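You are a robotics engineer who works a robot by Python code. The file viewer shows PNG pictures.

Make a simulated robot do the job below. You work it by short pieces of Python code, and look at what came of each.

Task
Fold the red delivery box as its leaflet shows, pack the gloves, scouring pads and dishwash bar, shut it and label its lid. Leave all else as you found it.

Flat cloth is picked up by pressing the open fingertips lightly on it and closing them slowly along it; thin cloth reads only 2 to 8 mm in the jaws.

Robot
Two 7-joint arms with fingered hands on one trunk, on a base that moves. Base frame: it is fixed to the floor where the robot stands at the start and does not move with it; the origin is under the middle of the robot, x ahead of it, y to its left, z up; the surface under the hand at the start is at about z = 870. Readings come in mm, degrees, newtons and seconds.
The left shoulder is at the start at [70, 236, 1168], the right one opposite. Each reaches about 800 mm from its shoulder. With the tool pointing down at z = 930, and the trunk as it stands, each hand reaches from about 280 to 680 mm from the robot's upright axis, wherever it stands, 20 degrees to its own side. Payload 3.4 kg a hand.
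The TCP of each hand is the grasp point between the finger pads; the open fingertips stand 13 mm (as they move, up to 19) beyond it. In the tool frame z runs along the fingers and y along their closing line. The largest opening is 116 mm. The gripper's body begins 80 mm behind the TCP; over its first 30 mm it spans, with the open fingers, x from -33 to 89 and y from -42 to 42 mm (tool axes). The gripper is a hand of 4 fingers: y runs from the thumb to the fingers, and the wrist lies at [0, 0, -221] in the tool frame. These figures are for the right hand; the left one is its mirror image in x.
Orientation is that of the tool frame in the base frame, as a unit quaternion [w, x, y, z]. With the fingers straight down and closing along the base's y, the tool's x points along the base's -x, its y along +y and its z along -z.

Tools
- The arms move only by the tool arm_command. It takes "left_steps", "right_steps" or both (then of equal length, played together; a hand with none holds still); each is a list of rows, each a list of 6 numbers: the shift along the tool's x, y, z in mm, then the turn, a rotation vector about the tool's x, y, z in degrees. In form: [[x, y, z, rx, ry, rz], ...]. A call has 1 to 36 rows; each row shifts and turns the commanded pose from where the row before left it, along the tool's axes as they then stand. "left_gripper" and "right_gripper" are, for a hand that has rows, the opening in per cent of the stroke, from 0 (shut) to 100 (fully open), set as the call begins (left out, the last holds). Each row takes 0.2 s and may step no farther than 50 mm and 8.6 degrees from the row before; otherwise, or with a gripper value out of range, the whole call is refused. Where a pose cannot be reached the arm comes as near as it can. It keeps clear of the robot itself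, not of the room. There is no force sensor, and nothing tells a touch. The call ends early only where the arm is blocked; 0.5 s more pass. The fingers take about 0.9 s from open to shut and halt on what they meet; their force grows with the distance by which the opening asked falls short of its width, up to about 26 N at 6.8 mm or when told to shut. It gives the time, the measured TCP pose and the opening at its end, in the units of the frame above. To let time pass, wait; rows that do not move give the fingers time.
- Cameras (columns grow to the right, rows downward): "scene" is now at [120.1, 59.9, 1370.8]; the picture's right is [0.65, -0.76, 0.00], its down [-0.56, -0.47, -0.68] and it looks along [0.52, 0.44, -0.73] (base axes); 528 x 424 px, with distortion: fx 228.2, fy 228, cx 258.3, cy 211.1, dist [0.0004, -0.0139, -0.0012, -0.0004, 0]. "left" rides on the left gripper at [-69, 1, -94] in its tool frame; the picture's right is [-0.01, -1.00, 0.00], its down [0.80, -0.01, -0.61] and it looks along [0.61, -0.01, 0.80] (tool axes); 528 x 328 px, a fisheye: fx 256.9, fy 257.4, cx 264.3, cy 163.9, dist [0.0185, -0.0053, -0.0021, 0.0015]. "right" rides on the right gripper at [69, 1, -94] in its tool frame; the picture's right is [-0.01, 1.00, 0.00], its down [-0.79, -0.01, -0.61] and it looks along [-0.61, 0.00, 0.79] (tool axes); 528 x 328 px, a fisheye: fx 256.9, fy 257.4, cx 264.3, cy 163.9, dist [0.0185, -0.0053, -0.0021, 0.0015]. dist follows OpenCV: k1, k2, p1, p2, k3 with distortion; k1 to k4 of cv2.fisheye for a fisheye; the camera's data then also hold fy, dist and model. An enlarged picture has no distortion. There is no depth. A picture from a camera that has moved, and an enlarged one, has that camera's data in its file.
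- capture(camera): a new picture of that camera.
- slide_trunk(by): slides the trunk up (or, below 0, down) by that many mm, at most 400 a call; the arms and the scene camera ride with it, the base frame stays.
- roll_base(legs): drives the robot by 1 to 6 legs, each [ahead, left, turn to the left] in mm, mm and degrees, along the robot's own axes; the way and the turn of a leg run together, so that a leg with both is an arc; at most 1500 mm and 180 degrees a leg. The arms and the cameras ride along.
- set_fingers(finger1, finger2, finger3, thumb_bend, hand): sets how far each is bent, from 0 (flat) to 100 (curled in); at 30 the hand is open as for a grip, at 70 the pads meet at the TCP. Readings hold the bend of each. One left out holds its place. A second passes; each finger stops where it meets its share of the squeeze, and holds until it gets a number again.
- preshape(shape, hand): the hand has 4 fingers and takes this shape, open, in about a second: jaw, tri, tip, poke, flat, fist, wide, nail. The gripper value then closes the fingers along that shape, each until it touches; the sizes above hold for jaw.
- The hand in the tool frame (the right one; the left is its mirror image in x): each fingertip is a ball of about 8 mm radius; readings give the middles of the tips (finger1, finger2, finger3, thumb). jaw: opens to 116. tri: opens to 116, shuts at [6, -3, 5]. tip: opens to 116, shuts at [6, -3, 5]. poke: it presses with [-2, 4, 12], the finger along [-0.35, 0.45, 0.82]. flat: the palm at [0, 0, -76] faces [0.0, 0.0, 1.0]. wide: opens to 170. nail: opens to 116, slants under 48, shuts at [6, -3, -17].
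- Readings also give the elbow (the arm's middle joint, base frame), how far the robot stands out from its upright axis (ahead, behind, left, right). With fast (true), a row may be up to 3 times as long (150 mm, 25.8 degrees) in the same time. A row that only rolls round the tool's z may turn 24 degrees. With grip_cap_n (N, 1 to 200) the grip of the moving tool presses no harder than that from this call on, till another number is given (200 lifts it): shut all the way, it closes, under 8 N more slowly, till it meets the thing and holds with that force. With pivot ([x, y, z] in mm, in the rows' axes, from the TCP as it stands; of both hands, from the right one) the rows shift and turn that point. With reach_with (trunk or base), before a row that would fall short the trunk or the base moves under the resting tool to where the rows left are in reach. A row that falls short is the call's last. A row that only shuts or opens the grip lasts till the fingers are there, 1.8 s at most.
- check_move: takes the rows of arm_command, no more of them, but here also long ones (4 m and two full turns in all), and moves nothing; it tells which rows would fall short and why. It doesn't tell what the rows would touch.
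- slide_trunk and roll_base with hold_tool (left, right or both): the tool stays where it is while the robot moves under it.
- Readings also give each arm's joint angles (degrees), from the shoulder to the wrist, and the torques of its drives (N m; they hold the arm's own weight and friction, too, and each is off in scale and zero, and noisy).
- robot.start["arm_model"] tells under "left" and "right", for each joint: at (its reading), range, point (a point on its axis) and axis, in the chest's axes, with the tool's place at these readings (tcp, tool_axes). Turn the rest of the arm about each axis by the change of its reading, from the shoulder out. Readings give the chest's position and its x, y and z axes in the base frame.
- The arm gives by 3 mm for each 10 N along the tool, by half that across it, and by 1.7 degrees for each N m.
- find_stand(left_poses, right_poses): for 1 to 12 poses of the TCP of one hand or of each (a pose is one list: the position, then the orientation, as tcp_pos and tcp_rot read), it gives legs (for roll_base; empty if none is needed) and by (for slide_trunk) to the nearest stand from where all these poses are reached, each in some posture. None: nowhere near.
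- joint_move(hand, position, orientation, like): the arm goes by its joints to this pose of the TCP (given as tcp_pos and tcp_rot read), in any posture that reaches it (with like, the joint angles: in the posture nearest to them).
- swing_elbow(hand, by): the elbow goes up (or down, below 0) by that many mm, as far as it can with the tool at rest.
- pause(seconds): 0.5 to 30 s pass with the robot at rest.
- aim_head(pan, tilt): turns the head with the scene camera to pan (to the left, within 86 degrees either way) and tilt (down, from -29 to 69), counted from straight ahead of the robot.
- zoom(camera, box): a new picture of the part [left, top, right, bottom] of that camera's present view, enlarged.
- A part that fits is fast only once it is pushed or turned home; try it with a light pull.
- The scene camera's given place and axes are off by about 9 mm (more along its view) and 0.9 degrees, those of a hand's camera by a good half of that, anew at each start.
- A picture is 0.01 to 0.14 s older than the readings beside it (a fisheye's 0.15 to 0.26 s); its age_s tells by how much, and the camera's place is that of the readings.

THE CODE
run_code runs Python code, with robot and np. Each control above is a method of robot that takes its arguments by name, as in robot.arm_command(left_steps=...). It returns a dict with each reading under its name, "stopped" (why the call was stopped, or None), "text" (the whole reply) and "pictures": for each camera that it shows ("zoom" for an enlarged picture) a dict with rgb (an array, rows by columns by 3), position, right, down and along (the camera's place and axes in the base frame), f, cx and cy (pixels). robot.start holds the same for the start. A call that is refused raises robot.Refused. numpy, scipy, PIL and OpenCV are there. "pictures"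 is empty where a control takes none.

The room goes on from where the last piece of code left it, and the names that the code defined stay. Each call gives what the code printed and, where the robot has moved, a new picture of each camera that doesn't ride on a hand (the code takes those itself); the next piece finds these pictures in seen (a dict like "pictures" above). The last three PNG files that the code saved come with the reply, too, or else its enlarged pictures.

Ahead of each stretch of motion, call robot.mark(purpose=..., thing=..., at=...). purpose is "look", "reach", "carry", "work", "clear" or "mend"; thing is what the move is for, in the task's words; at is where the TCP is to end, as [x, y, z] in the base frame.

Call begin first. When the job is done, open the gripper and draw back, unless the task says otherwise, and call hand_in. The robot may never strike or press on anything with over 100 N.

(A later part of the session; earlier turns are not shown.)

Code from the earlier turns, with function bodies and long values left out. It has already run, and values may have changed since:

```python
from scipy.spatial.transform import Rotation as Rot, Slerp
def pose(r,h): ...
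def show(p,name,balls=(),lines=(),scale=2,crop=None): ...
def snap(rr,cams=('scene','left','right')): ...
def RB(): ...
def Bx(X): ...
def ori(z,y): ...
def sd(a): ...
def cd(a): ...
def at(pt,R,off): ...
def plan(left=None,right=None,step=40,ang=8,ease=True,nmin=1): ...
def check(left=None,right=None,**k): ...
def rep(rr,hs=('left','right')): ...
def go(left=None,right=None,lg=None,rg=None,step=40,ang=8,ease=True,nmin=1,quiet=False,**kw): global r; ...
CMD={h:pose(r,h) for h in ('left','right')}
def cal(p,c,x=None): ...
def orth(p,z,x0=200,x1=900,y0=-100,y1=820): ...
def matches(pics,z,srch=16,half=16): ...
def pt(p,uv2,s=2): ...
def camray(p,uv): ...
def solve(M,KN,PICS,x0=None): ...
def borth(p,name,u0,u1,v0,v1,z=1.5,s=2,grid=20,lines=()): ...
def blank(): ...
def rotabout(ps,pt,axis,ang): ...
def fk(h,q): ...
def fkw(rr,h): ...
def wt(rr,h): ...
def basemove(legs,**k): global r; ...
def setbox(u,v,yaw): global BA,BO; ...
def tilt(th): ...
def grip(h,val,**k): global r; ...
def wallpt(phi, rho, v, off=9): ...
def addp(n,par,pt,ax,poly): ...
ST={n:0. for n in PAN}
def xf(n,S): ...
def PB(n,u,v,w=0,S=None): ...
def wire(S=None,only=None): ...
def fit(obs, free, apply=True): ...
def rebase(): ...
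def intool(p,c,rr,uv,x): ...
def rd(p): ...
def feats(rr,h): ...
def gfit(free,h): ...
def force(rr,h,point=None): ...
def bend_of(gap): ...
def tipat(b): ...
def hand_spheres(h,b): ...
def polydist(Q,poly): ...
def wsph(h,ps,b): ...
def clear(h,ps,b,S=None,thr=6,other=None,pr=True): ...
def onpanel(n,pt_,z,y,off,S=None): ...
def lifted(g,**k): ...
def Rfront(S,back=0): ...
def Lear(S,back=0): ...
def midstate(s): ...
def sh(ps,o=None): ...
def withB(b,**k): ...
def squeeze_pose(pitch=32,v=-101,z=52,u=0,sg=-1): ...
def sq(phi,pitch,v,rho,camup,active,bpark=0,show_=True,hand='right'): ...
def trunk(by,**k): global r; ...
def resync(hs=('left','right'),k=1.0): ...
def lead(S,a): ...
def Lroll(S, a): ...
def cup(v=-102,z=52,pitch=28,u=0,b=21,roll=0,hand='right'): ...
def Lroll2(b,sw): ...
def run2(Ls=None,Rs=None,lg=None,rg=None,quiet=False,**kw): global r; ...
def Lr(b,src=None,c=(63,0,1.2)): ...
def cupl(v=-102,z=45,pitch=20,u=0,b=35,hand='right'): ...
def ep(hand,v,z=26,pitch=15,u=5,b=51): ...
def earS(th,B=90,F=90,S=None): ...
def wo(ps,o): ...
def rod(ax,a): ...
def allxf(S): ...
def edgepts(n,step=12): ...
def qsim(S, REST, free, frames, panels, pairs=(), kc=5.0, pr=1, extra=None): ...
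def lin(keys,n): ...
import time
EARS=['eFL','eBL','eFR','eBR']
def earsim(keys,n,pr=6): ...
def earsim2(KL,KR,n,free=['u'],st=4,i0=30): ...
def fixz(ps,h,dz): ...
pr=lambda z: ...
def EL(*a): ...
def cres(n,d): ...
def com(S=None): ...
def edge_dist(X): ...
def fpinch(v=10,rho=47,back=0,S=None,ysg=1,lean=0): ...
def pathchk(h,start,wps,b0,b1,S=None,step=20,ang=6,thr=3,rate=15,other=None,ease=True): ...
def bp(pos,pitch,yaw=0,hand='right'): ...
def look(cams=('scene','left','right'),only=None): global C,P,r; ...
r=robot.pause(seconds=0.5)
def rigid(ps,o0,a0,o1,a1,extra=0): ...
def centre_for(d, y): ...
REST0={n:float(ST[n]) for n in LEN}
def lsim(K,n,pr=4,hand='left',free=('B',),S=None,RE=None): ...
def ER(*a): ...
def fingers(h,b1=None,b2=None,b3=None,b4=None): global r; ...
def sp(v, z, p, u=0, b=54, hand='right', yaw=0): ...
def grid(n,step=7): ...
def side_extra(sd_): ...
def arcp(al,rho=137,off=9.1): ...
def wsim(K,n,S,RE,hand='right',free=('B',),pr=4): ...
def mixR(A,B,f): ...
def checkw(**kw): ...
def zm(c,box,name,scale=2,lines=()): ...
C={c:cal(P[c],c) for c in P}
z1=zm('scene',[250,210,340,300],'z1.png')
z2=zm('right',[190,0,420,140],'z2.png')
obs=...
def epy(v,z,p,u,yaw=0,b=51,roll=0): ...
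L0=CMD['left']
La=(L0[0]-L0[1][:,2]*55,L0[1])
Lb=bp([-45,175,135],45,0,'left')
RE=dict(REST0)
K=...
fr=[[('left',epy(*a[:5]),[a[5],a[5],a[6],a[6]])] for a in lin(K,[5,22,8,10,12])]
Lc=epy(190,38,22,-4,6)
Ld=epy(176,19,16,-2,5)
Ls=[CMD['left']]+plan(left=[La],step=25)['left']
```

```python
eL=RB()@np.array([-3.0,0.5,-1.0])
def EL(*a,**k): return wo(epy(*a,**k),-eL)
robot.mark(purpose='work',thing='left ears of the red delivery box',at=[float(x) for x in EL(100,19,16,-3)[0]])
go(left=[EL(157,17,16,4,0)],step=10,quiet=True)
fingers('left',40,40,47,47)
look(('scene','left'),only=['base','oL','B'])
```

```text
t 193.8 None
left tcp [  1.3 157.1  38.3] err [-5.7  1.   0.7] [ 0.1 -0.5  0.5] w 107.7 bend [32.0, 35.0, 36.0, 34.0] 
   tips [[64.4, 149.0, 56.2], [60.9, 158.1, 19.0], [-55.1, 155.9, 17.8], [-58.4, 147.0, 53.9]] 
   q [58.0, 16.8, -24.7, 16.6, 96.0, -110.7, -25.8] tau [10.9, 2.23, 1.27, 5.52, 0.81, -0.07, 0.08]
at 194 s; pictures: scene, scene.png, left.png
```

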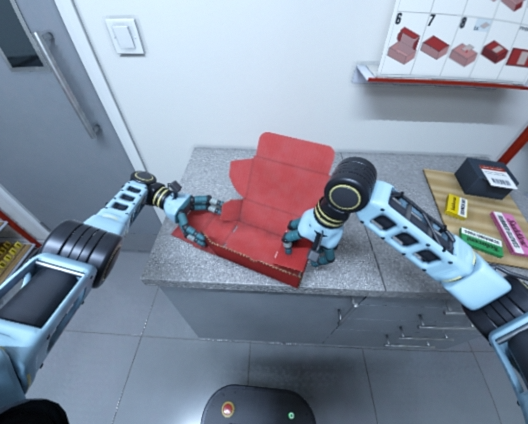

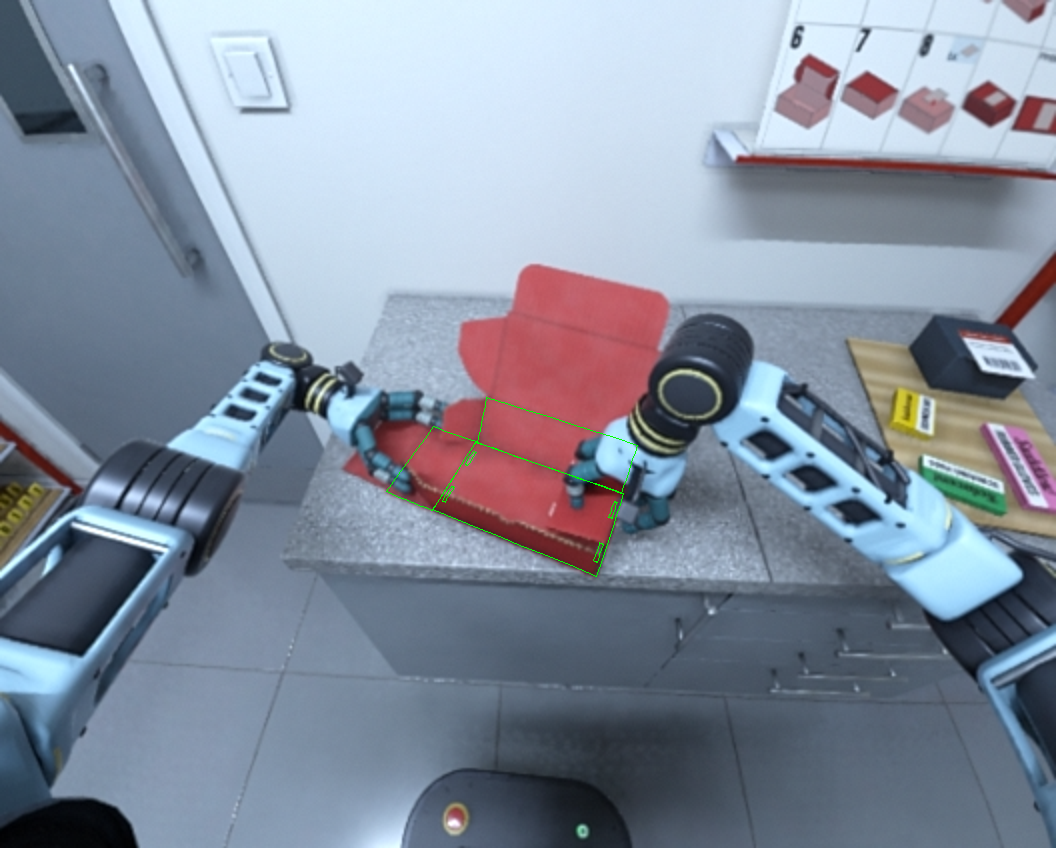

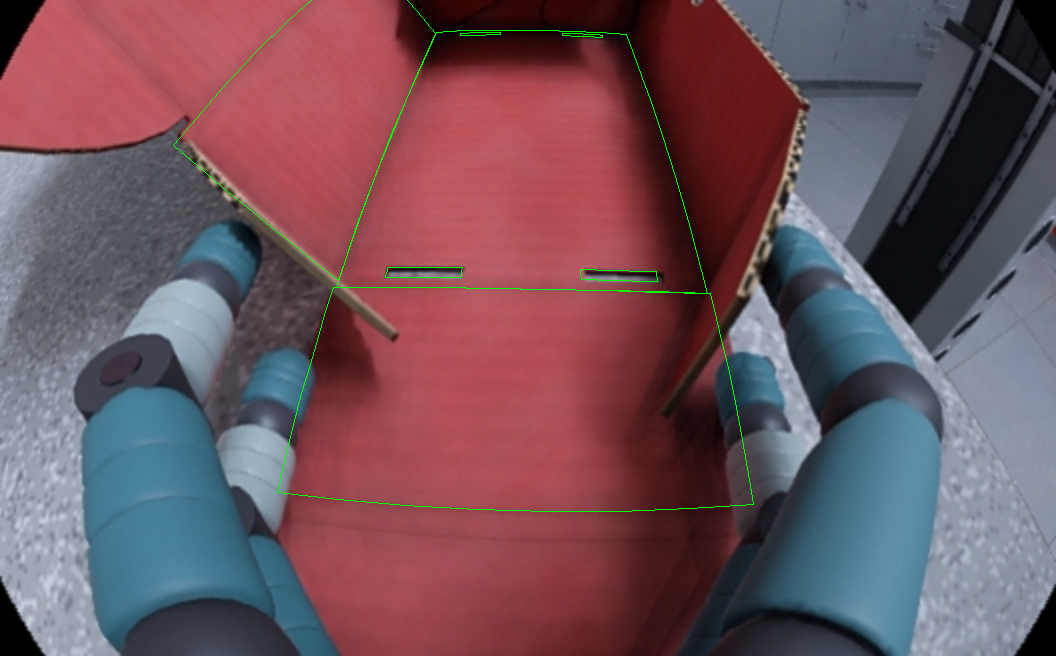

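```python
r=robot.pause(seconds=0.5); rep(r,['left']); print(r['clock'])
look(('scene','left'),only=['base','oL','B'])
```

```text
left tcp [  1.5 157.2  38.1] err [-5.5  1.2  0.5] [ 0.1 -0.5  0.5] w 82.7 bend [39.0, 40.0, 45.0, 48.0] 
   tips [[53.2, 147.4, 54.3], [53.9, 158.4, 19.2], [-42.4, 157.2, 18.2], [-43.6, 147.3, 54.0]] 
   q [57.9, 16.9, -24.7, 16.9, 96.0, -110.6, -25.7] tau [11.14, 2.64, 1.01, 5.31, 0.8, -0.11, 0.1]
196.0
at 196 s; pictures: scene, scene.png, left.png
```

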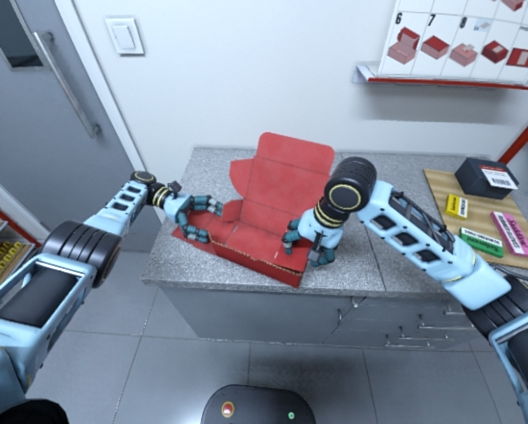

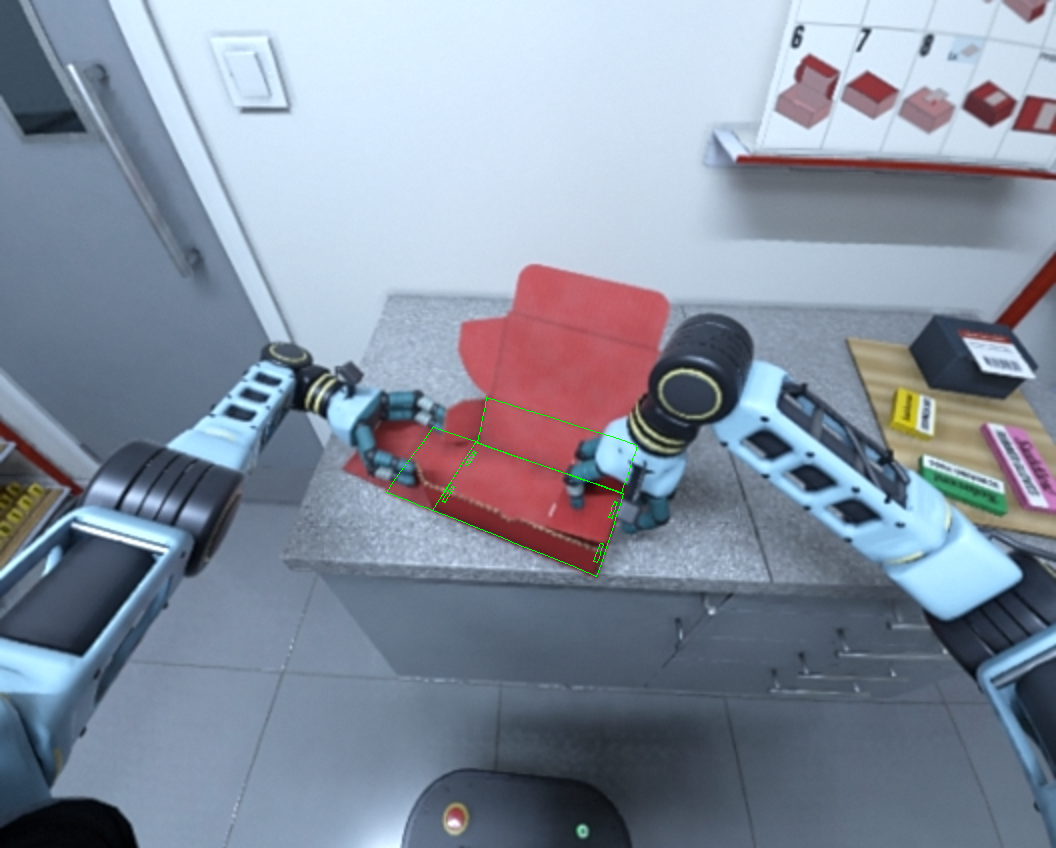

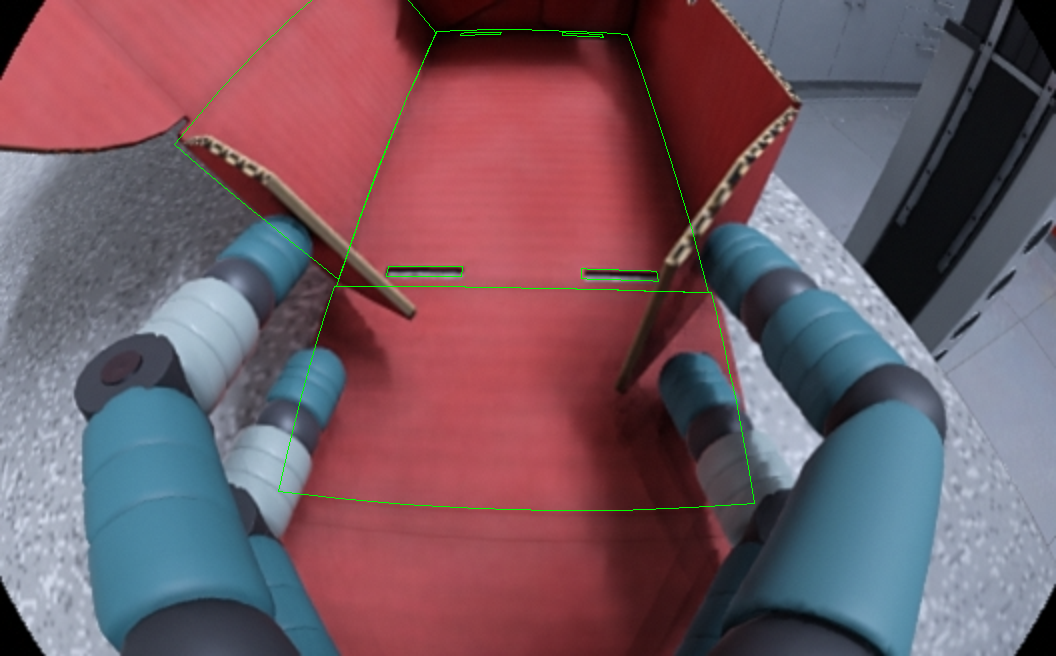

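```python
go(left=[EL(140,17,16,4),EL(122,17,16,0),EL(99,18,16,-1)],step=9)
look(('scene','left'),only=['base','oL']); print(force(r,'right'))
```

```text
t 198.3 rows 8
left tcp [ -2.6 100.6  37.6] err [-4.6  2.6 -1. ] [ 0.3 -0.4  0.8] w 79.4 bend [40.0, 40.0, 47.0, 48.0] 
   tips [[49.3, 91.0, 53.7], [48.2, 101.7, 18.0], [-44.8, 100.6, 17.8], [-45.3, 90.8, 53.2]] 
   q [40.6, 17.5, -18.2, 49.0, 97.1, -104.7, -8.7] tau [9.06, -0.2, 1.5, 6.39, 0.72, -0.1, 0.05]
[  1.1  -1.8 -22.9]
at 198 s; pictures: scene, scene.png, left.png
```

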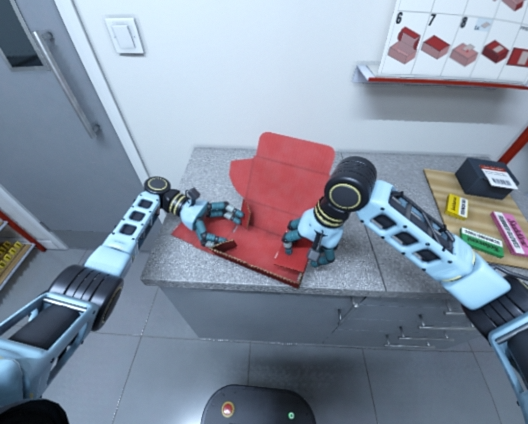

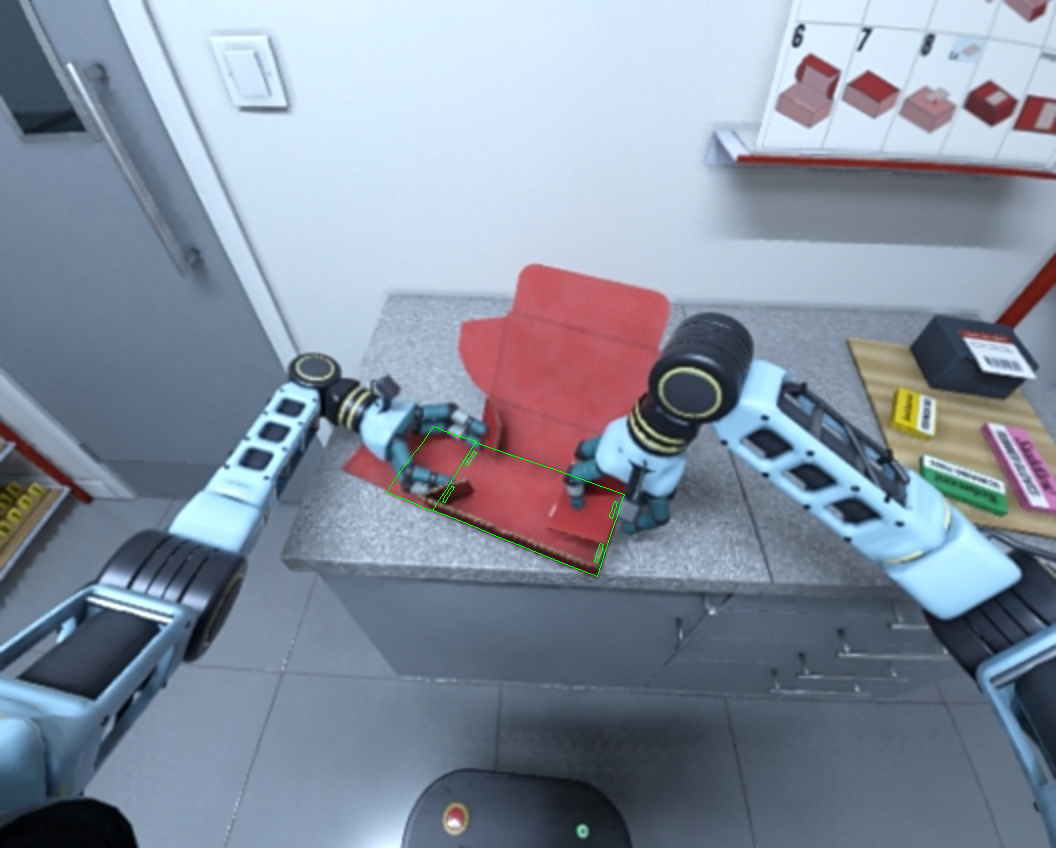

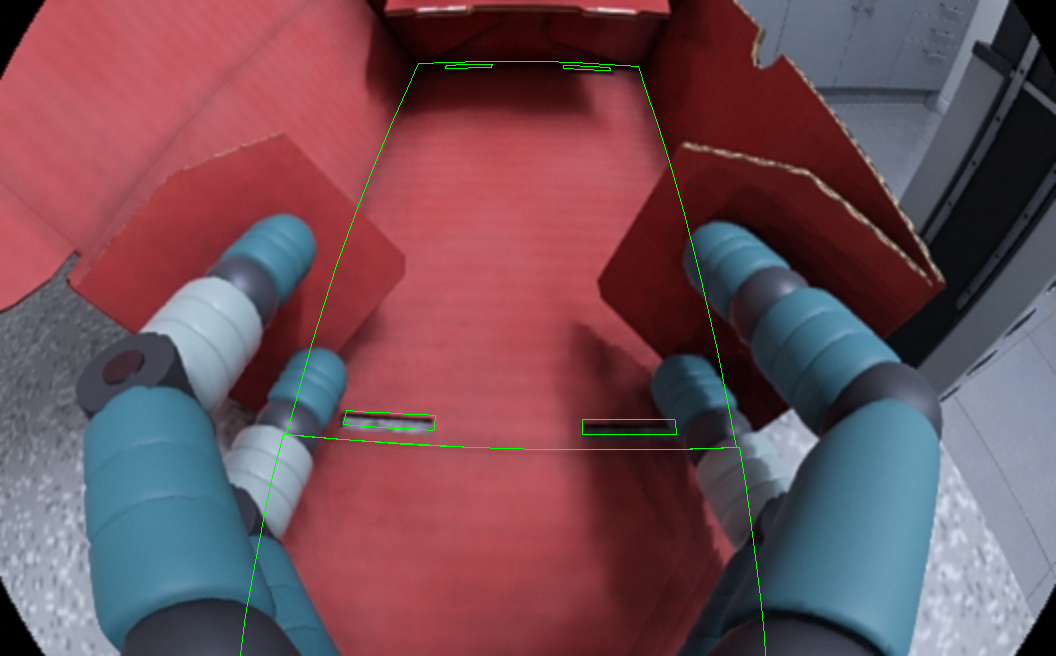

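```python
S0=dict(ST); ST.update(eFL=128,eBL=128)
obs=[(C['left'],(389,422),2,'base',33,106.2),(C['left'],(629,427),2,'base',-33,106.2),
(C['left'],(944,283),2,'F',-135,110),(C['left'],(684,146),2,'eFL',-118,169),(C['left'],(599,281),2,'eFL',-70,169),(C['left'],(68,283),2,'B',135,110),(C['left'],(284,135),2,'eBL',118,169),(C['left'],(404,257),2,'eBL',70,169)]
fit(obs,['u','v','F','B','eFL','eBL'],apply=False); ST.update(S0)
ST.update(eFL=67,eBL=67,F=75,B=59)
for roll in (-6,6):
    q=epy(100,38,24,4,0,b=23,roll=roll); print(roll,[Bx(c).round() for n_,c in zip(*wsph('left',q,[70,0,0,70])[:2]) if n_.startswith('tip')])
for (z,p,u,roll) in ((36,24,3,5),(36,24,3,-5),(33,26,5,0)):
    print('cfg',z,p,u,roll)
    for v in (140,115,92): clear('left',epy(v,z,p,u,0,b=23,roll=roll),[70,0,0,70],thr=6)
    Sq=dict(ST); Sq.update(F=89,B=89); clear('left',epy(98,z+3,p,0,0,b=23,roll=0),[70,23,23,70],Sq,thr=5)
```

```text
{'u': -0.2, 'v': 1.2, 'F': 72.3, 'B': 62.3, 'eFL': 132.2, 'eBL': 135.6} res [0.5 1.  0.3 0.6 0.6 0.4 0.9 0.2]
-6 [array([16., 82., 71.]), array([ 96., 117.,  35.]), array([-88., 109.,  53.]), array([ 0., 82., 72.])]
6 [array([ 8., 82., 72.]), array([ 96., 109.,  53.]), array([-88., 117.,  35.]), array([-8., 82., 71.])]
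cfg 36 24 3 5
left {'fin4/eFL': -0.5}
left {'tip2/B': 5.9, 'fin4/eFL': -0.5, 'fin1/eBL': 4.6, 'tip2/eBL': 5.7}
left {'fin3/F': 0.5, 'tip2/B': -5.8, 'fin2/B': -8.5, 'tip2/lid': 5.3, 'fin2/lid': 5.6, 'fin3/eFL': 0.5, 'fin4/eFL': 4.8, 'prox4/eFL': 5.3, 'tip2/eBL': -0.2, 'fin2/eBL': -10.0, 'prox2/eBL': 4.4}
left {'tip3/F': 0.2, 'fin3/F': -6.1, 'tip2/B': 0.2, 'fin2/B': -6.1, 'fin3/eFL': -6.1, 'fin2/eBL': -6.1}
cfg 36 24 3 -5
left {'fin4/eFL': 5.4}
left {'fin1/eBL': -3.0, 'prox1/eBL': 5.8}
left {'tip3/F': 4.2, 'fin3/F': -6.0, 'tip2/B': 1.8, 'fin2/B': -3.5, 'fin3/eFL': -6.0, 'prox1/eBL': 3.9, 'tip2/eBL': 1.9, 'fin2/eBL': -3.5}
left {'tip3/F': 0.2, 'fin3/F': -6.1, 'tip2/B': 0.2, 'fin2/B': -6.1, 'fin3/eFL': -6.1, 'fin2/eBL': -6.1}
cfg 33 26 5 0
left {'fin4/eFL': 1.6, 'fin1/eBL': 5.8}
left {'fin4/eFL': 1.2, 'fin1/eBL': -2.5, 'prox1/eBL': 4.7}
left {'tip3/F': 5.2, 'fin3/F': -3.9, 'tip2/B': 1.3, 'fin2/B': -5.7, 'fin3/eFL': -3.9, 'tip2/eBL': 2.6, 'fin2/eBL': -6.0}
left {'tip3/F': 0.3, 'fin3/F': -6.1, 'tip2/B': 0.3, 'fin2/B': -6.1, 'fin3/eFL': -6.1, 'fin2/eBL': -6.1}
at 198 s; pictures: none, as the robot has not moved
```

```python
eL=RB()@np.array([-4.0,1.5,-0.8])
Ca=EL(152,30,22,1,0); Cb=EL(100,35,26,4,0,b=23,roll=-2)
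robot.mark(purpose='work',thing='front and back walls of the red delivery box (square them)',at=[float(x) for x in Cb[0]])
clear('left',epy(152,30,22,1),[70,0,0,70],thr=6); clear('left',epy(152,30,22,1),[55,20,20,55],thr=6)
o=checkw(left=[Ca,Cb])
go(left=[Ca],step=18,quiet=True)
fingers('left',70,0,0,70)
go(left=[EL(125,35,26,4,0,b=23,roll=-2),Cb],step=12)
look(('scene','left'))
```

```text
left {}
left {'tip4/eFL': -3.0, 'fin4/eFL': 3.0, 'tip1/eBL': -1.1, 'fin1/eBL': 2.5}
every row is in reach
t 201.5 None
left tcp [  1.3 149.   49.5] err [-3.7  1.  -0.8] [ 0.  -0.5  0.7] w 5.6 bend [67.0, 11.0, 20.0, 70.0] 
   tips [[12.9, 136.9, 65.5], [83.9, 162.7, 34.8], [-74.7, 156.2, 31.9], [-7.4, 137.5, 63.7]] 
   q [47.1, 20.8, -19.4, 43.3, 93.9, -108.1, -11.1] tau [10.31, 2.88, 1.98, 5.7, 0.65, -0.14, 0.03]
t 203.4 rows 6
left tcp [ 3.9 93.3 55.9] err [-4.8  1.1  2.1] [ 0.1 -1.1  0.6] w 2.4 bend [69.0, 0.0, 0.0, 70.0] 
   tips [[13.4, 80.7, 71.0], [94.6, 114.1, 42.4], [-89.7, 110.6, 45.4], [-4.3, 80.7, 69.4]] 
   q [40.2, 19.3, -20.1, 61.3, 92.0, -102.2, 1.9] tau [8.06, 1.17, 1.46, 4.06, -0.47, 0.72, 0.36]
at 203 s; pictures: scene, scene.png, left.png
```

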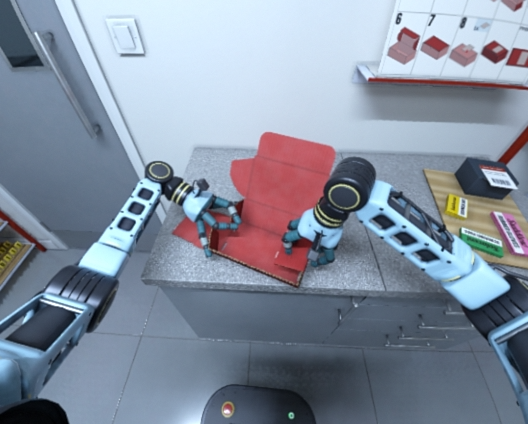

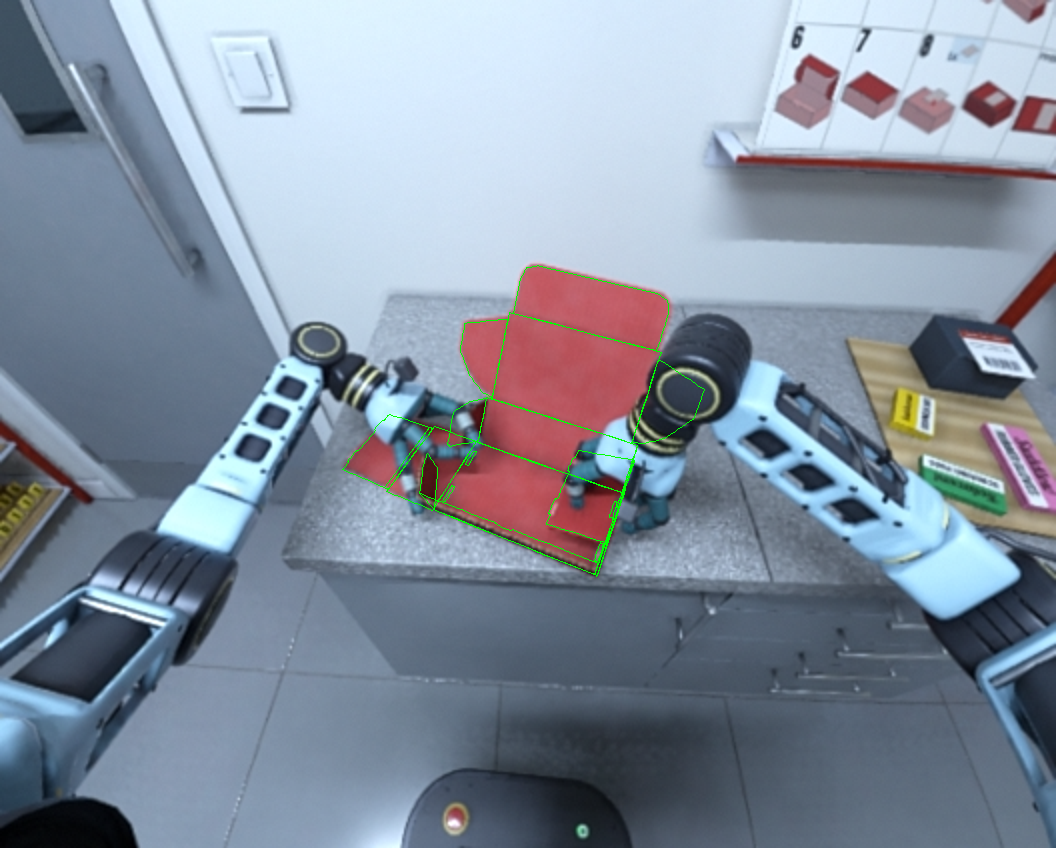

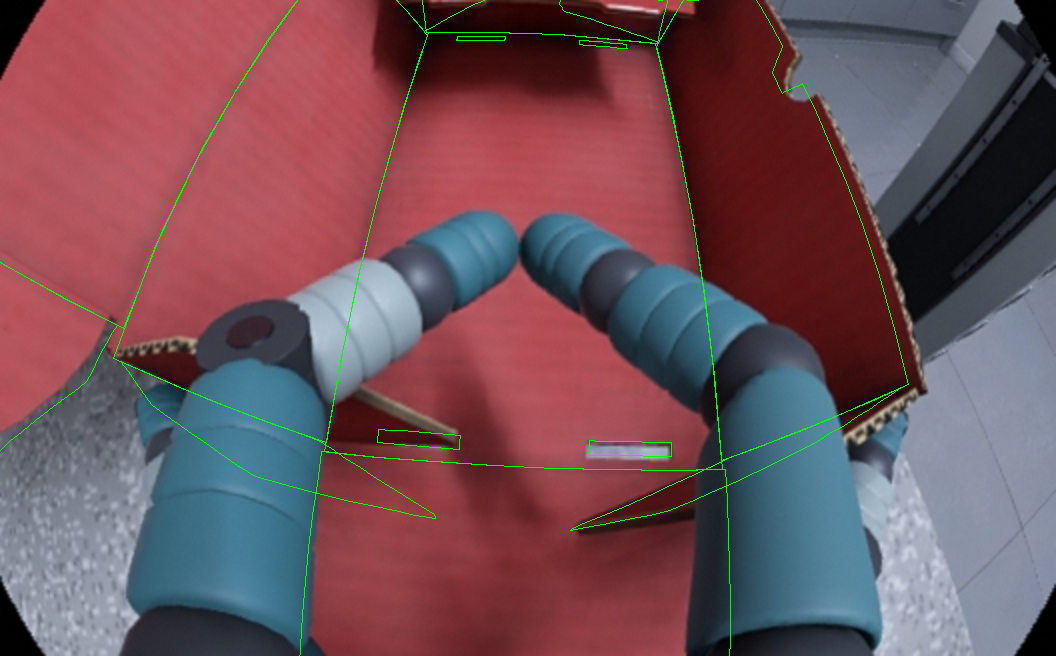

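```python
Rup=(CMD['right'][0]+[0,0,9.5],CMD['right'][1])
go(right=[Rup],left=[EL(98,39,26,4,0,b=23,roll=-2)],step=5,quiet=True)
print(force(r,'right'))
fingers('left',None,19,19,None)
time.sleep(1.5)
look(); rep(r)
```

```text
[-0.8  0.  -2.9]
t 206.7 None
left tcp [ 5.1 90.8 56.5] err [-3.6  0.7 -1.3] [ 0.2 -0.3  0.9] w 1.1 bend [70.0, 23.0, 27.0, 70.0] 
   tips [[13.3, 79.0, 71.3], [77.3, 100.8, 36.7], [-64.2, 94.0, 39.8], [-2.9, 78.2, 70.1]] 
   q [39.6, 19.6, -19.9, 63.1, 92.3, -102.3, 3.6] tau [9.18, -0.29, 1.76, 5.99, 0.79, 0.06, 0.01]
left tcp [ 5.1 90.8 56.5] err [-3.6  0.7 -1.3] [ 0.2 -0.3  0.9] w 1.1 bend [70.0, 23.0, 27.0, 70.0] 
   tips [[13.3, 79.0, 71.3], [77.3, 100.8, 36.7], [-64.2, 94.0, 39.8], [-2.9, 78.2, 70.1]] 
   q [39.6, 19.6, -19.9, 63.1, 92.3, -102.3, 3.6] tau [9.18, -0.29, 1.76, 5.99, 0.79, 0.06, 0.01]
right tcp [  -3.4 -101.6   75.3] err [ 0.  -0.4 -1.5] [-1.1  0.1 -0.1] w 47.4 bend [54.0, 54.0, 53.0, 54.0] 
   tips [[-22.0, -69.8, 75.1], [15.8, -69.5, 76.4], [15.2, -134.2, 65.7], [-20.3, -132.7, 65.9]] 
   q [53.8, 32.4, -56.1, 112.0, 66.0, -102.2, -4.8] tau [10.23, 1.04, 6.54, 1.81, -0.07, 0.76, 0.09]
at 207 s; pictures: scene, scene.png, left.png, right.png
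```

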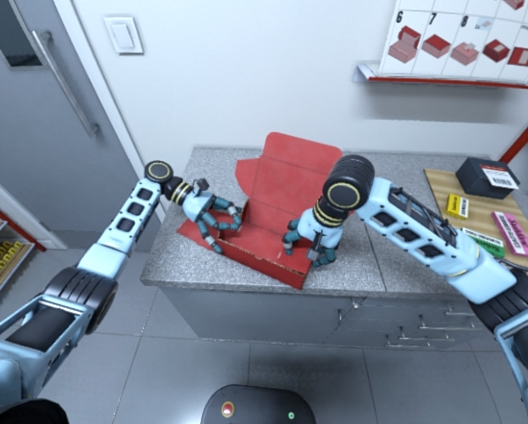

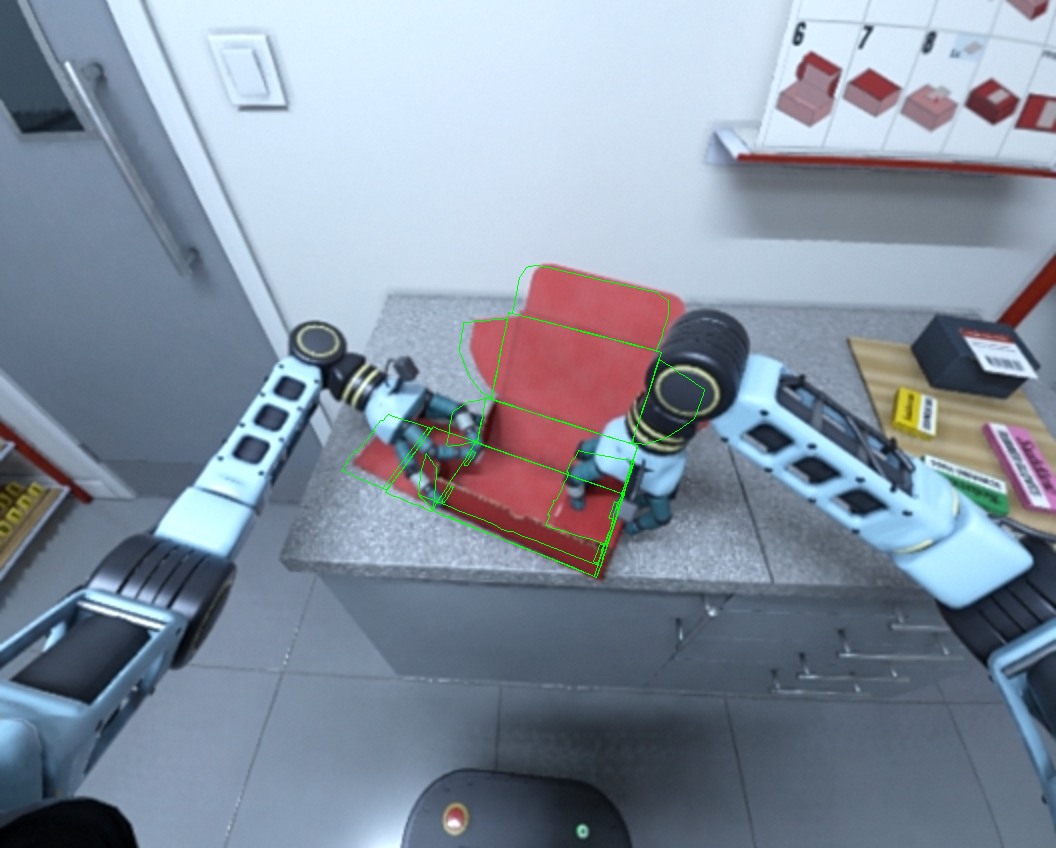

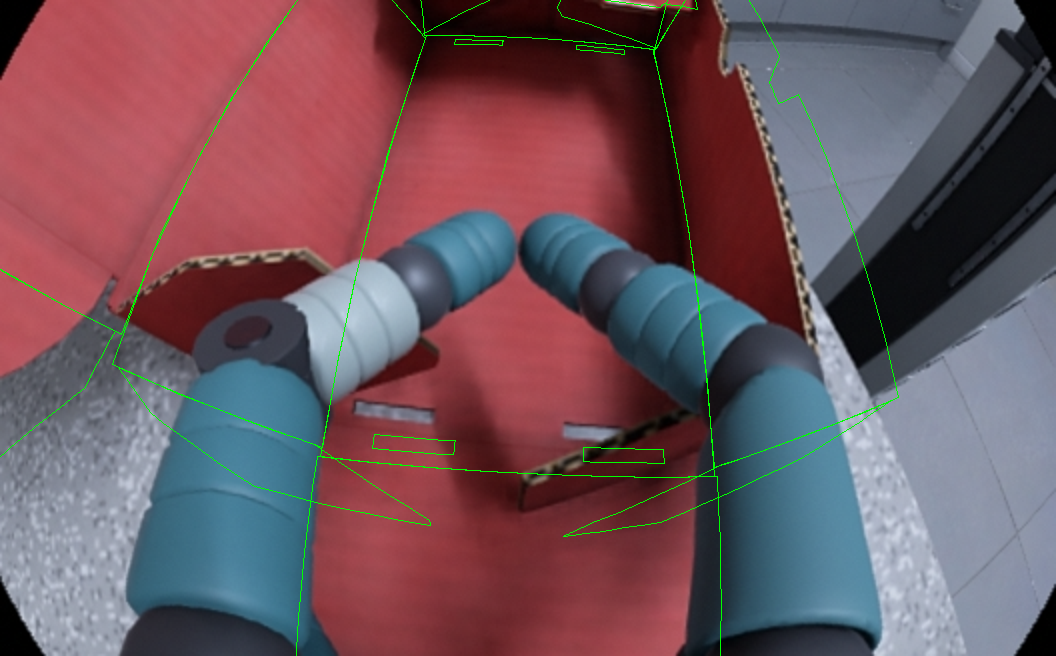

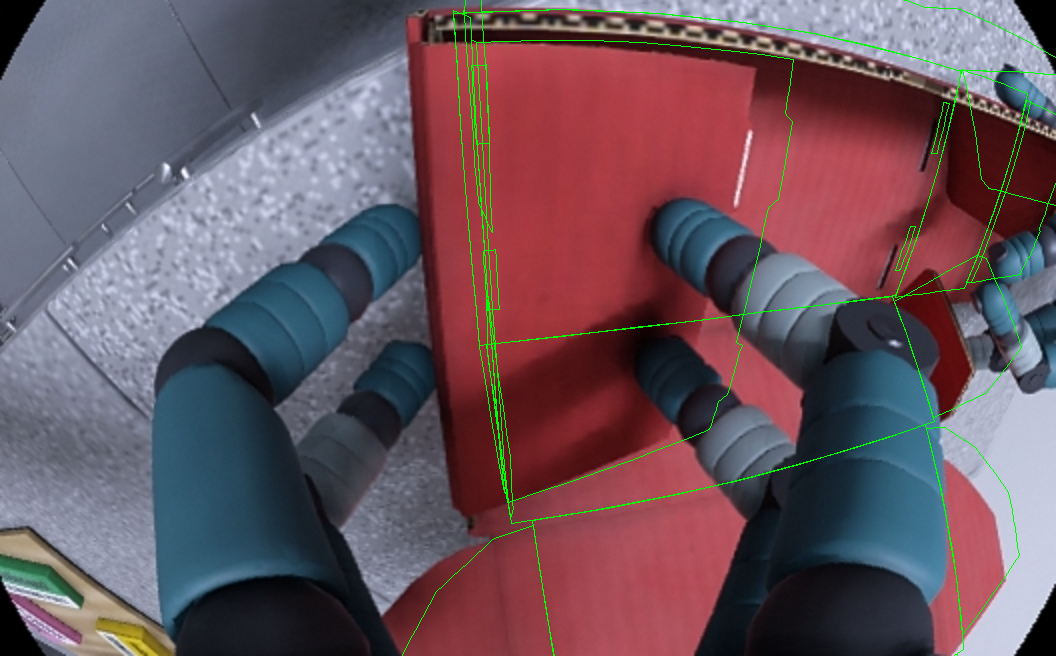

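```python
r=robot.pause(seconds=0.5); P=snap(r); C={c:cal(P[c],c) for c in P}
ST.update(u=5,v=-10,F=90,eBL=112,eFL=70)
obs=[(C['left'],(394,412),2,'base',33,106.2),(C['left'],(564,430),2,'base',-20,106.2),(C['left'],(112,314),2,'B',135,110),(C['left'],(306,251),2,'eBL',118,169),(C['left'],(437,350),2,'eBL',70,169),(C['left'],(524,479),2,'eFL',-118,169),(C['left'],(742,66),2,'F',-135,11),
(C['right'],(434,22),2,'F',-135,-110),(C['right'],(755,67),2,'iR',-58,-263),(C['right'],(424,42),2,'sR',-60,-192),(C['right'],(471,532),2,'B',135,-110),(C['right'],(928,145),2,'base',-33,106.2),(C['right'],(887,266),2,'base',33,106.2),
(C['scene'],(601,579),2,'base',-63,-112),(C['scene'],(354,467),2,'iL',-58,263),(C['scene'],(540,266),2,'tuck',316,93),(C['scene'],(682,298),2,'tuck',316,-93)]
fit(obs,['u','v','yaw','F','B','eBL','eFL','oR','iR']); rebase()
for c in C: show(C[c],c+'.png',lines=wire())
rep(r); print(force(r,'right')); clear('left',pose(r,'left'),r['left_bend'],thr=4); clear('right',pose(r,'right'),r['right_bend'],thr=4)
```

```text
{'u': 4.1, 'v': -10.0, 'yaw': -2.0, 'F': 88.5, 'B': 60.4, 'eBL': 100.8, 'eFL': 66.4, 'oR': 90.1, 'iR': 98.9} res [1.3 2.6 0.9 2.5 0.9 0.8 2.6 1.3 0.6 0.9 2.4 1.8 2.1 1.1 4.9 5.9 9.1]
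box [352.3 451.5] -15.2 counter edge u at v=-230,0,230: [-8.0, -103.8, -199.7]
left tcp [ -2.4 100.7  56.5] err [-3.5  0.5 -1.3] [ 0.2 -0.3  0.9] w 1.1 bend [70.0, 23.0, 27.0, 70.0] 
   tips [[6.2, 89.2, 71.3], [69.4, 113.2, 36.7], [-71.8, 101.5, 39.8], [-10.0, 87.8, 70.1]] 
   q [39.6, 19.6, -19.9, 63.0, 92.2, -102.3, 3.6] tau [9.12, -0.28, 1.57, 5.95, 0.82, 0.11, -0.02]
right tcp [ -4.1 -92.2  75.2] err [ 0.1 -0.7 -1.6] [-1.1  0.1 -0.3] w 47.5 bend [54.0, 54.0, 53.0, 53.0] 
   tips [[-23.9, -60.6, 75.6], [13.9, -59.4, 76.3], [15.9, -123.0, 65.0], [-21.4, -123.2, 66.4]] 
   q [53.8, 32.4, -56.1, 112.1, 65.9, -102.2, -4.8] tau [10.54, 0.28, 6.51, 1.92, -0.14, 0.81, 0.12]
[ 0.4  3.3 -2.3]
left {'tip3/F': -1.0, 'fin3/F': -4.1, 'tip2/B': 2.9, 'tip3/eFL': 2.9, 'fin3/eFL': -4.1, 'tip2/eBL': -5.0, 'fin2/eBL': 1.2}
right {'tip3/oR': 1.0, 'fin3/oR': 3.8, 'tip4/oR': 2.1, 'fin3/sR': 3.9, 'tip1/iR': -3.2, 'fin1/iR': 3.5, 'tip2/iR': -3.1, 'fin2/iR': 3.7}
at 207 s; pictures: scene, scene.png, left.png, right.png
```

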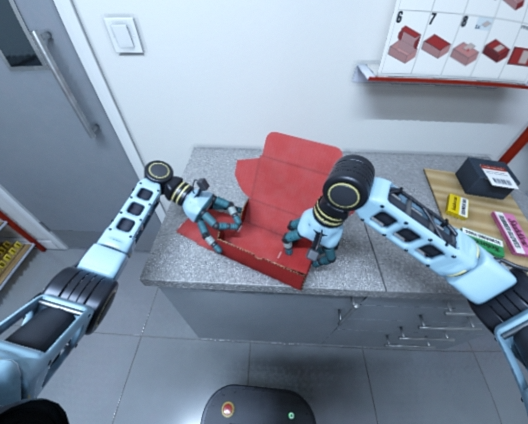

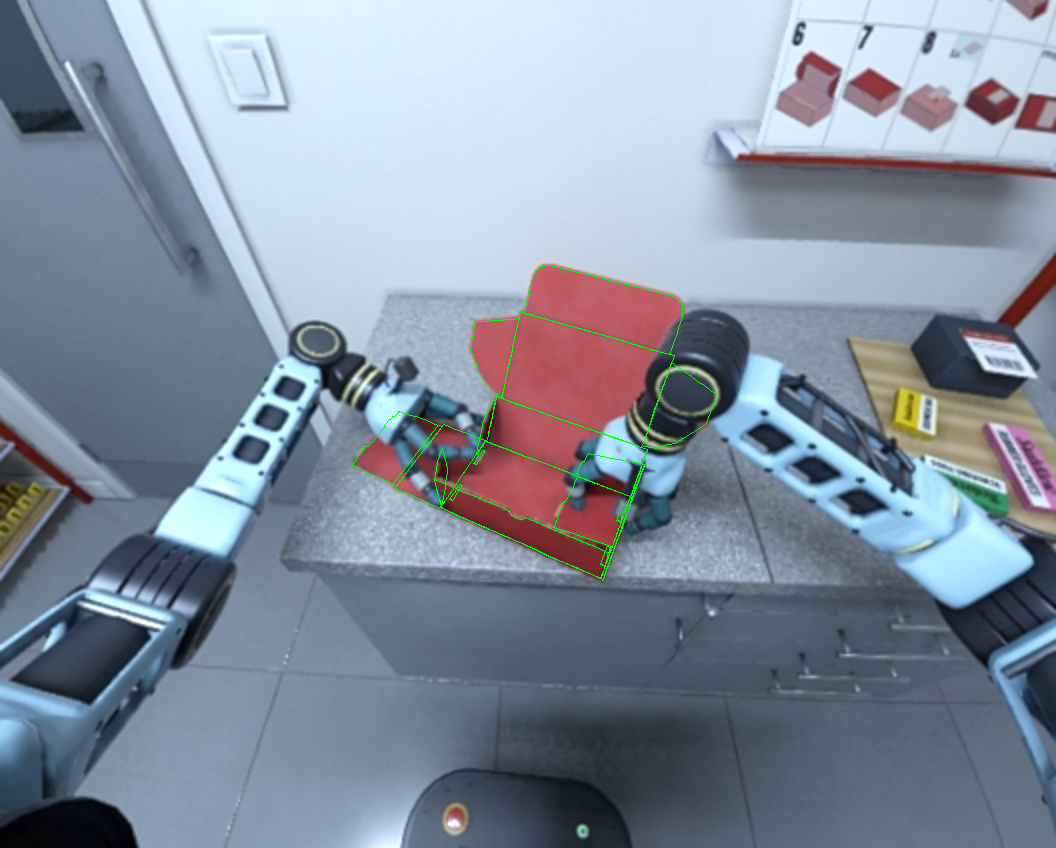

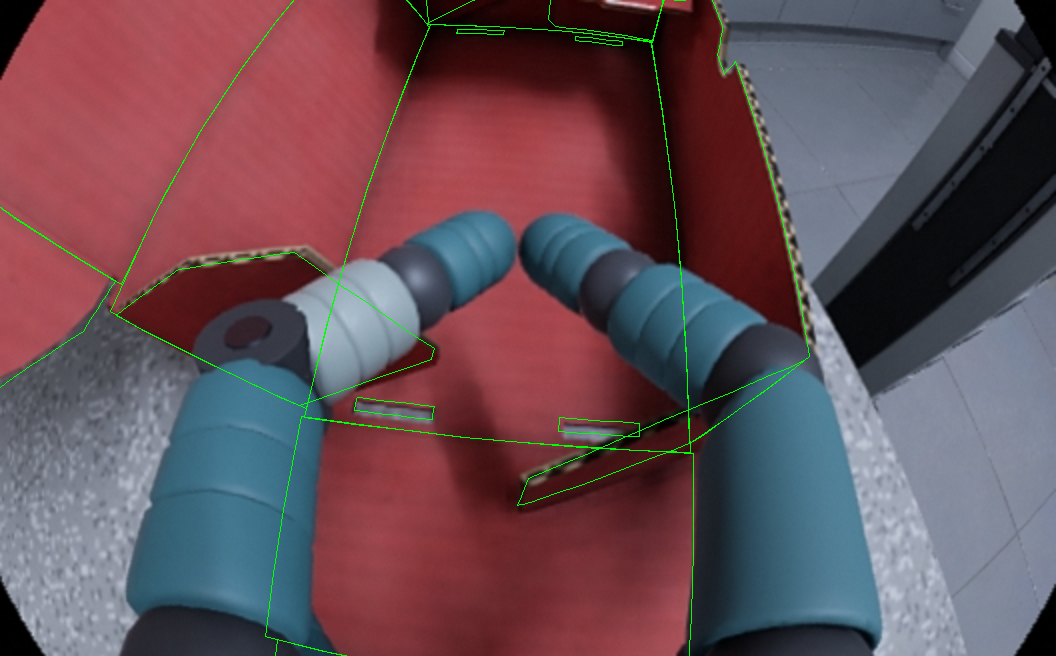

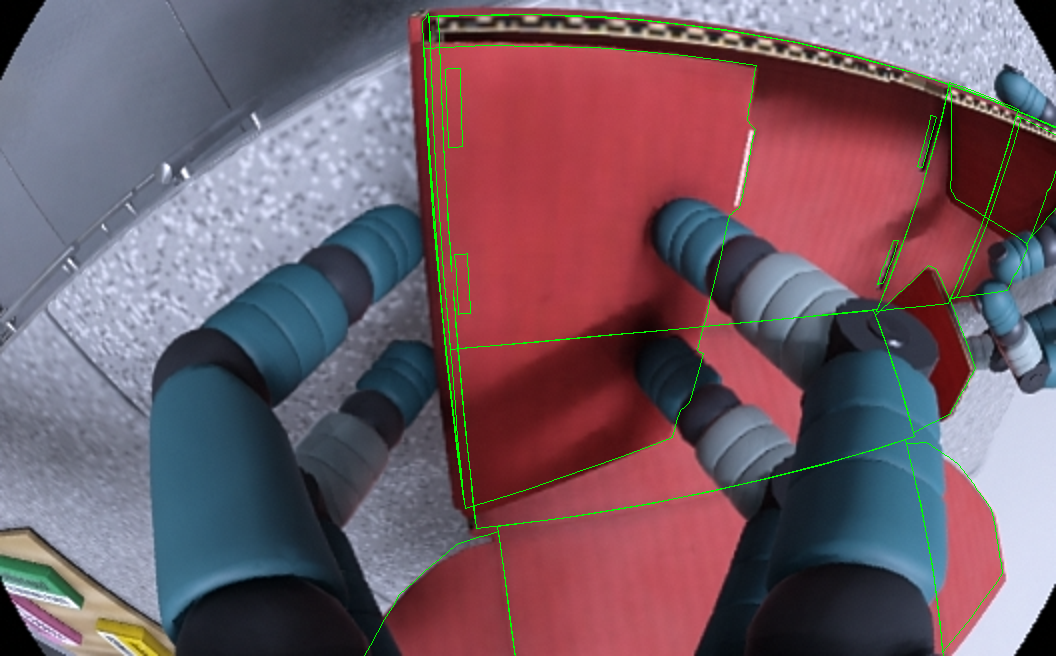

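```python
Se=dict(ST); Se.update(F=76,B=60,eBL=68,eFL=67)
for (v,z,p,u,yw,roll) in ((92,39,28,8,-3,-6),(90,42,28,10,-3,-7),(90,40,32,9,-3,-5)):
    q=epy(v,z,p,u,yw,b=23,roll=roll); print((v,z,p,u,yw,roll),[Bx(c).round() for n_,c in zip(*wsph('left',q,[70,0,0,70])[:2]) if n_.startswith('tip')])
    clear('left',q,[70,0,0,70],Se,thr=6,other=('right',pose(r,'right'),54))
    for b in (10,15):
        Sq=dict(Se); Sq.update(F=89,B=89,u=u-1); clear('left',q,[70,b,b,70],Sq,thr=4)
o=checkw(left=[epy(104,39,28,5,-1,b=23,roll=-5),epy(90,42,28,10,-3,b=23,roll=-7)])
```

```text
(92, 39, 28, 8, -3, -6) [array([19., 72., 70.]), array([101., 104.,  37.]), array([-84., 105.,  54.]), array([ 3., 72., 72.])]
left {'tip3/F': -1.6, 'fin3/F': -7.7, 'fin2/B': -4.0, 'tip3/eFL': 0.0, 'fin3/eFL': -7.7, 'prox3/eFL': 5.4, 'fin2/eBL': -4.0}
left {'fin3/F': -1.8, 'fin2/B': 2.1, 'fin3/eFL': -1.8, 'fin2/eBL': 2.1}
left {'fin3/F': -5.3, 'fin2/B': -1.5, 'fin3/eFL': -5.3, 'fin2/eBL': -1.5}
(90, 42, 28, 10, -3, -7) [array([22., 70., 73.]), array([103., 103.,  39.]), array([-82., 102.,  59.]), array([ 6., 70., 75.])]
left {'tip3/F': -4.8, 'fin3/F': -9.3, 'fin2/B': -4.0, 'tip3/eFL': -0.0, 'fin3/eFL': -10.0, 'prox3/eFL': 2.9, 'fin2/eBL': -4.0}
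left {'fin3/F': -3.2, 'fin2/B': 1.0, 'fin3/eFL': -3.2, 'fin2/eBL': 1.0}
left {'fin3/F': -6.4, 'fin2/B': -2.1, 'fin3/eFL': -6.4, 'fin2/eBL': -2.1}
(90, 40, 32, 9, -3, -5) [array([19., 67., 70.]), array([102., 101.,  41.]), array([-83., 103.,  54.]), array([ 3., 67., 71.])]
left {'tip3/F': -2.5, 'fin3/F': -8.7, 'tip2/B': 5.3, 'fin2/B': -6.4, 'tip3/eFL': 0.9, 'fin3/eFL': -10.1, 'prox3/eFL': 1.9, 'fin2/eBL': -6.4, 'prox2/eBL': 4.0}
left {'fin3/F': -2.9, 'fin2/B': -0.2, 'fin3/eFL': -2.9, 'fin2/eBL': -0.2}
left {'fin3/F': -6.1, 'fin2/B': -3.3, 'fin3/eFL': -6.1, 'fin2/eBL': -3.3}
every row is in reach
at 207 s; pictures: scene
```

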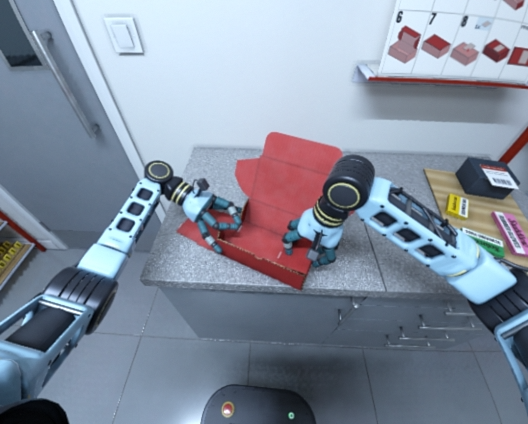

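```python
robot.mark(purpose='mend',thing='front and back walls of the red delivery box (square them)',at=[float(x) for x in EL(91,39,28,8,-3,b=23,roll=-6)[0]])
fingers('left',None,0,0,None)
eL=RB()@np.array([-3.8,1.0,-1.0])
go(left=[EL(102,38,27,5,-2,b=23,roll=-6),EL(97,38,28,8,-3,b=23,roll=-6),EL(90,39,28,8,-3,b=23,roll=-6)],step=5,ang=4,ease=False)
look(('scene','left')); print(force(r,'right'))
```

```text
t 208.8 None
left tcp [-2.7 99.6 56.3] err [-3.7 -0.6 -1.5] [ 0.1 -0.4  0.6] w 1.1 bend [70.0, 0.0, 0.0, 70.0] 
   tips [[5.9, 88.1, 71.1], [88.1, 123.6, 40.3], [-95.5, 112.4, 46.4], [-10.2, 86.8, 69.9]] 
   q [39.5, 19.4, -20.0, 63.0, 92.3, -102.3, 3.5] tau [9.86, 2.2, 2.3, 5.8, 0.65, -0.04, 0.12]
t 210.5 rows 5
left tcp [ 9.9 85.  56.7] err [-3.5  3.1 -1. ] [-0.3 -0.2  0.4] w 1.1 bend [70.0, 0.0, 2.0, 70.0] 
   tips [[18.7, 72.6, 70.6], [101.3, 104.4, 37.7], [-82.2, 103.4, 53.2], [2.5, 72.2, 70.5]] 
   q [45.7, 15.5, -23.7, 55.2, 89.9, -104.5, 3.8] tau [10.32, -3.37, 1.28, 6.55, 1.24, 0.11, 0.02]
[-0.3  4.5 -2.7]
at 210 s; pictures: scene, scene.png, left.png
```

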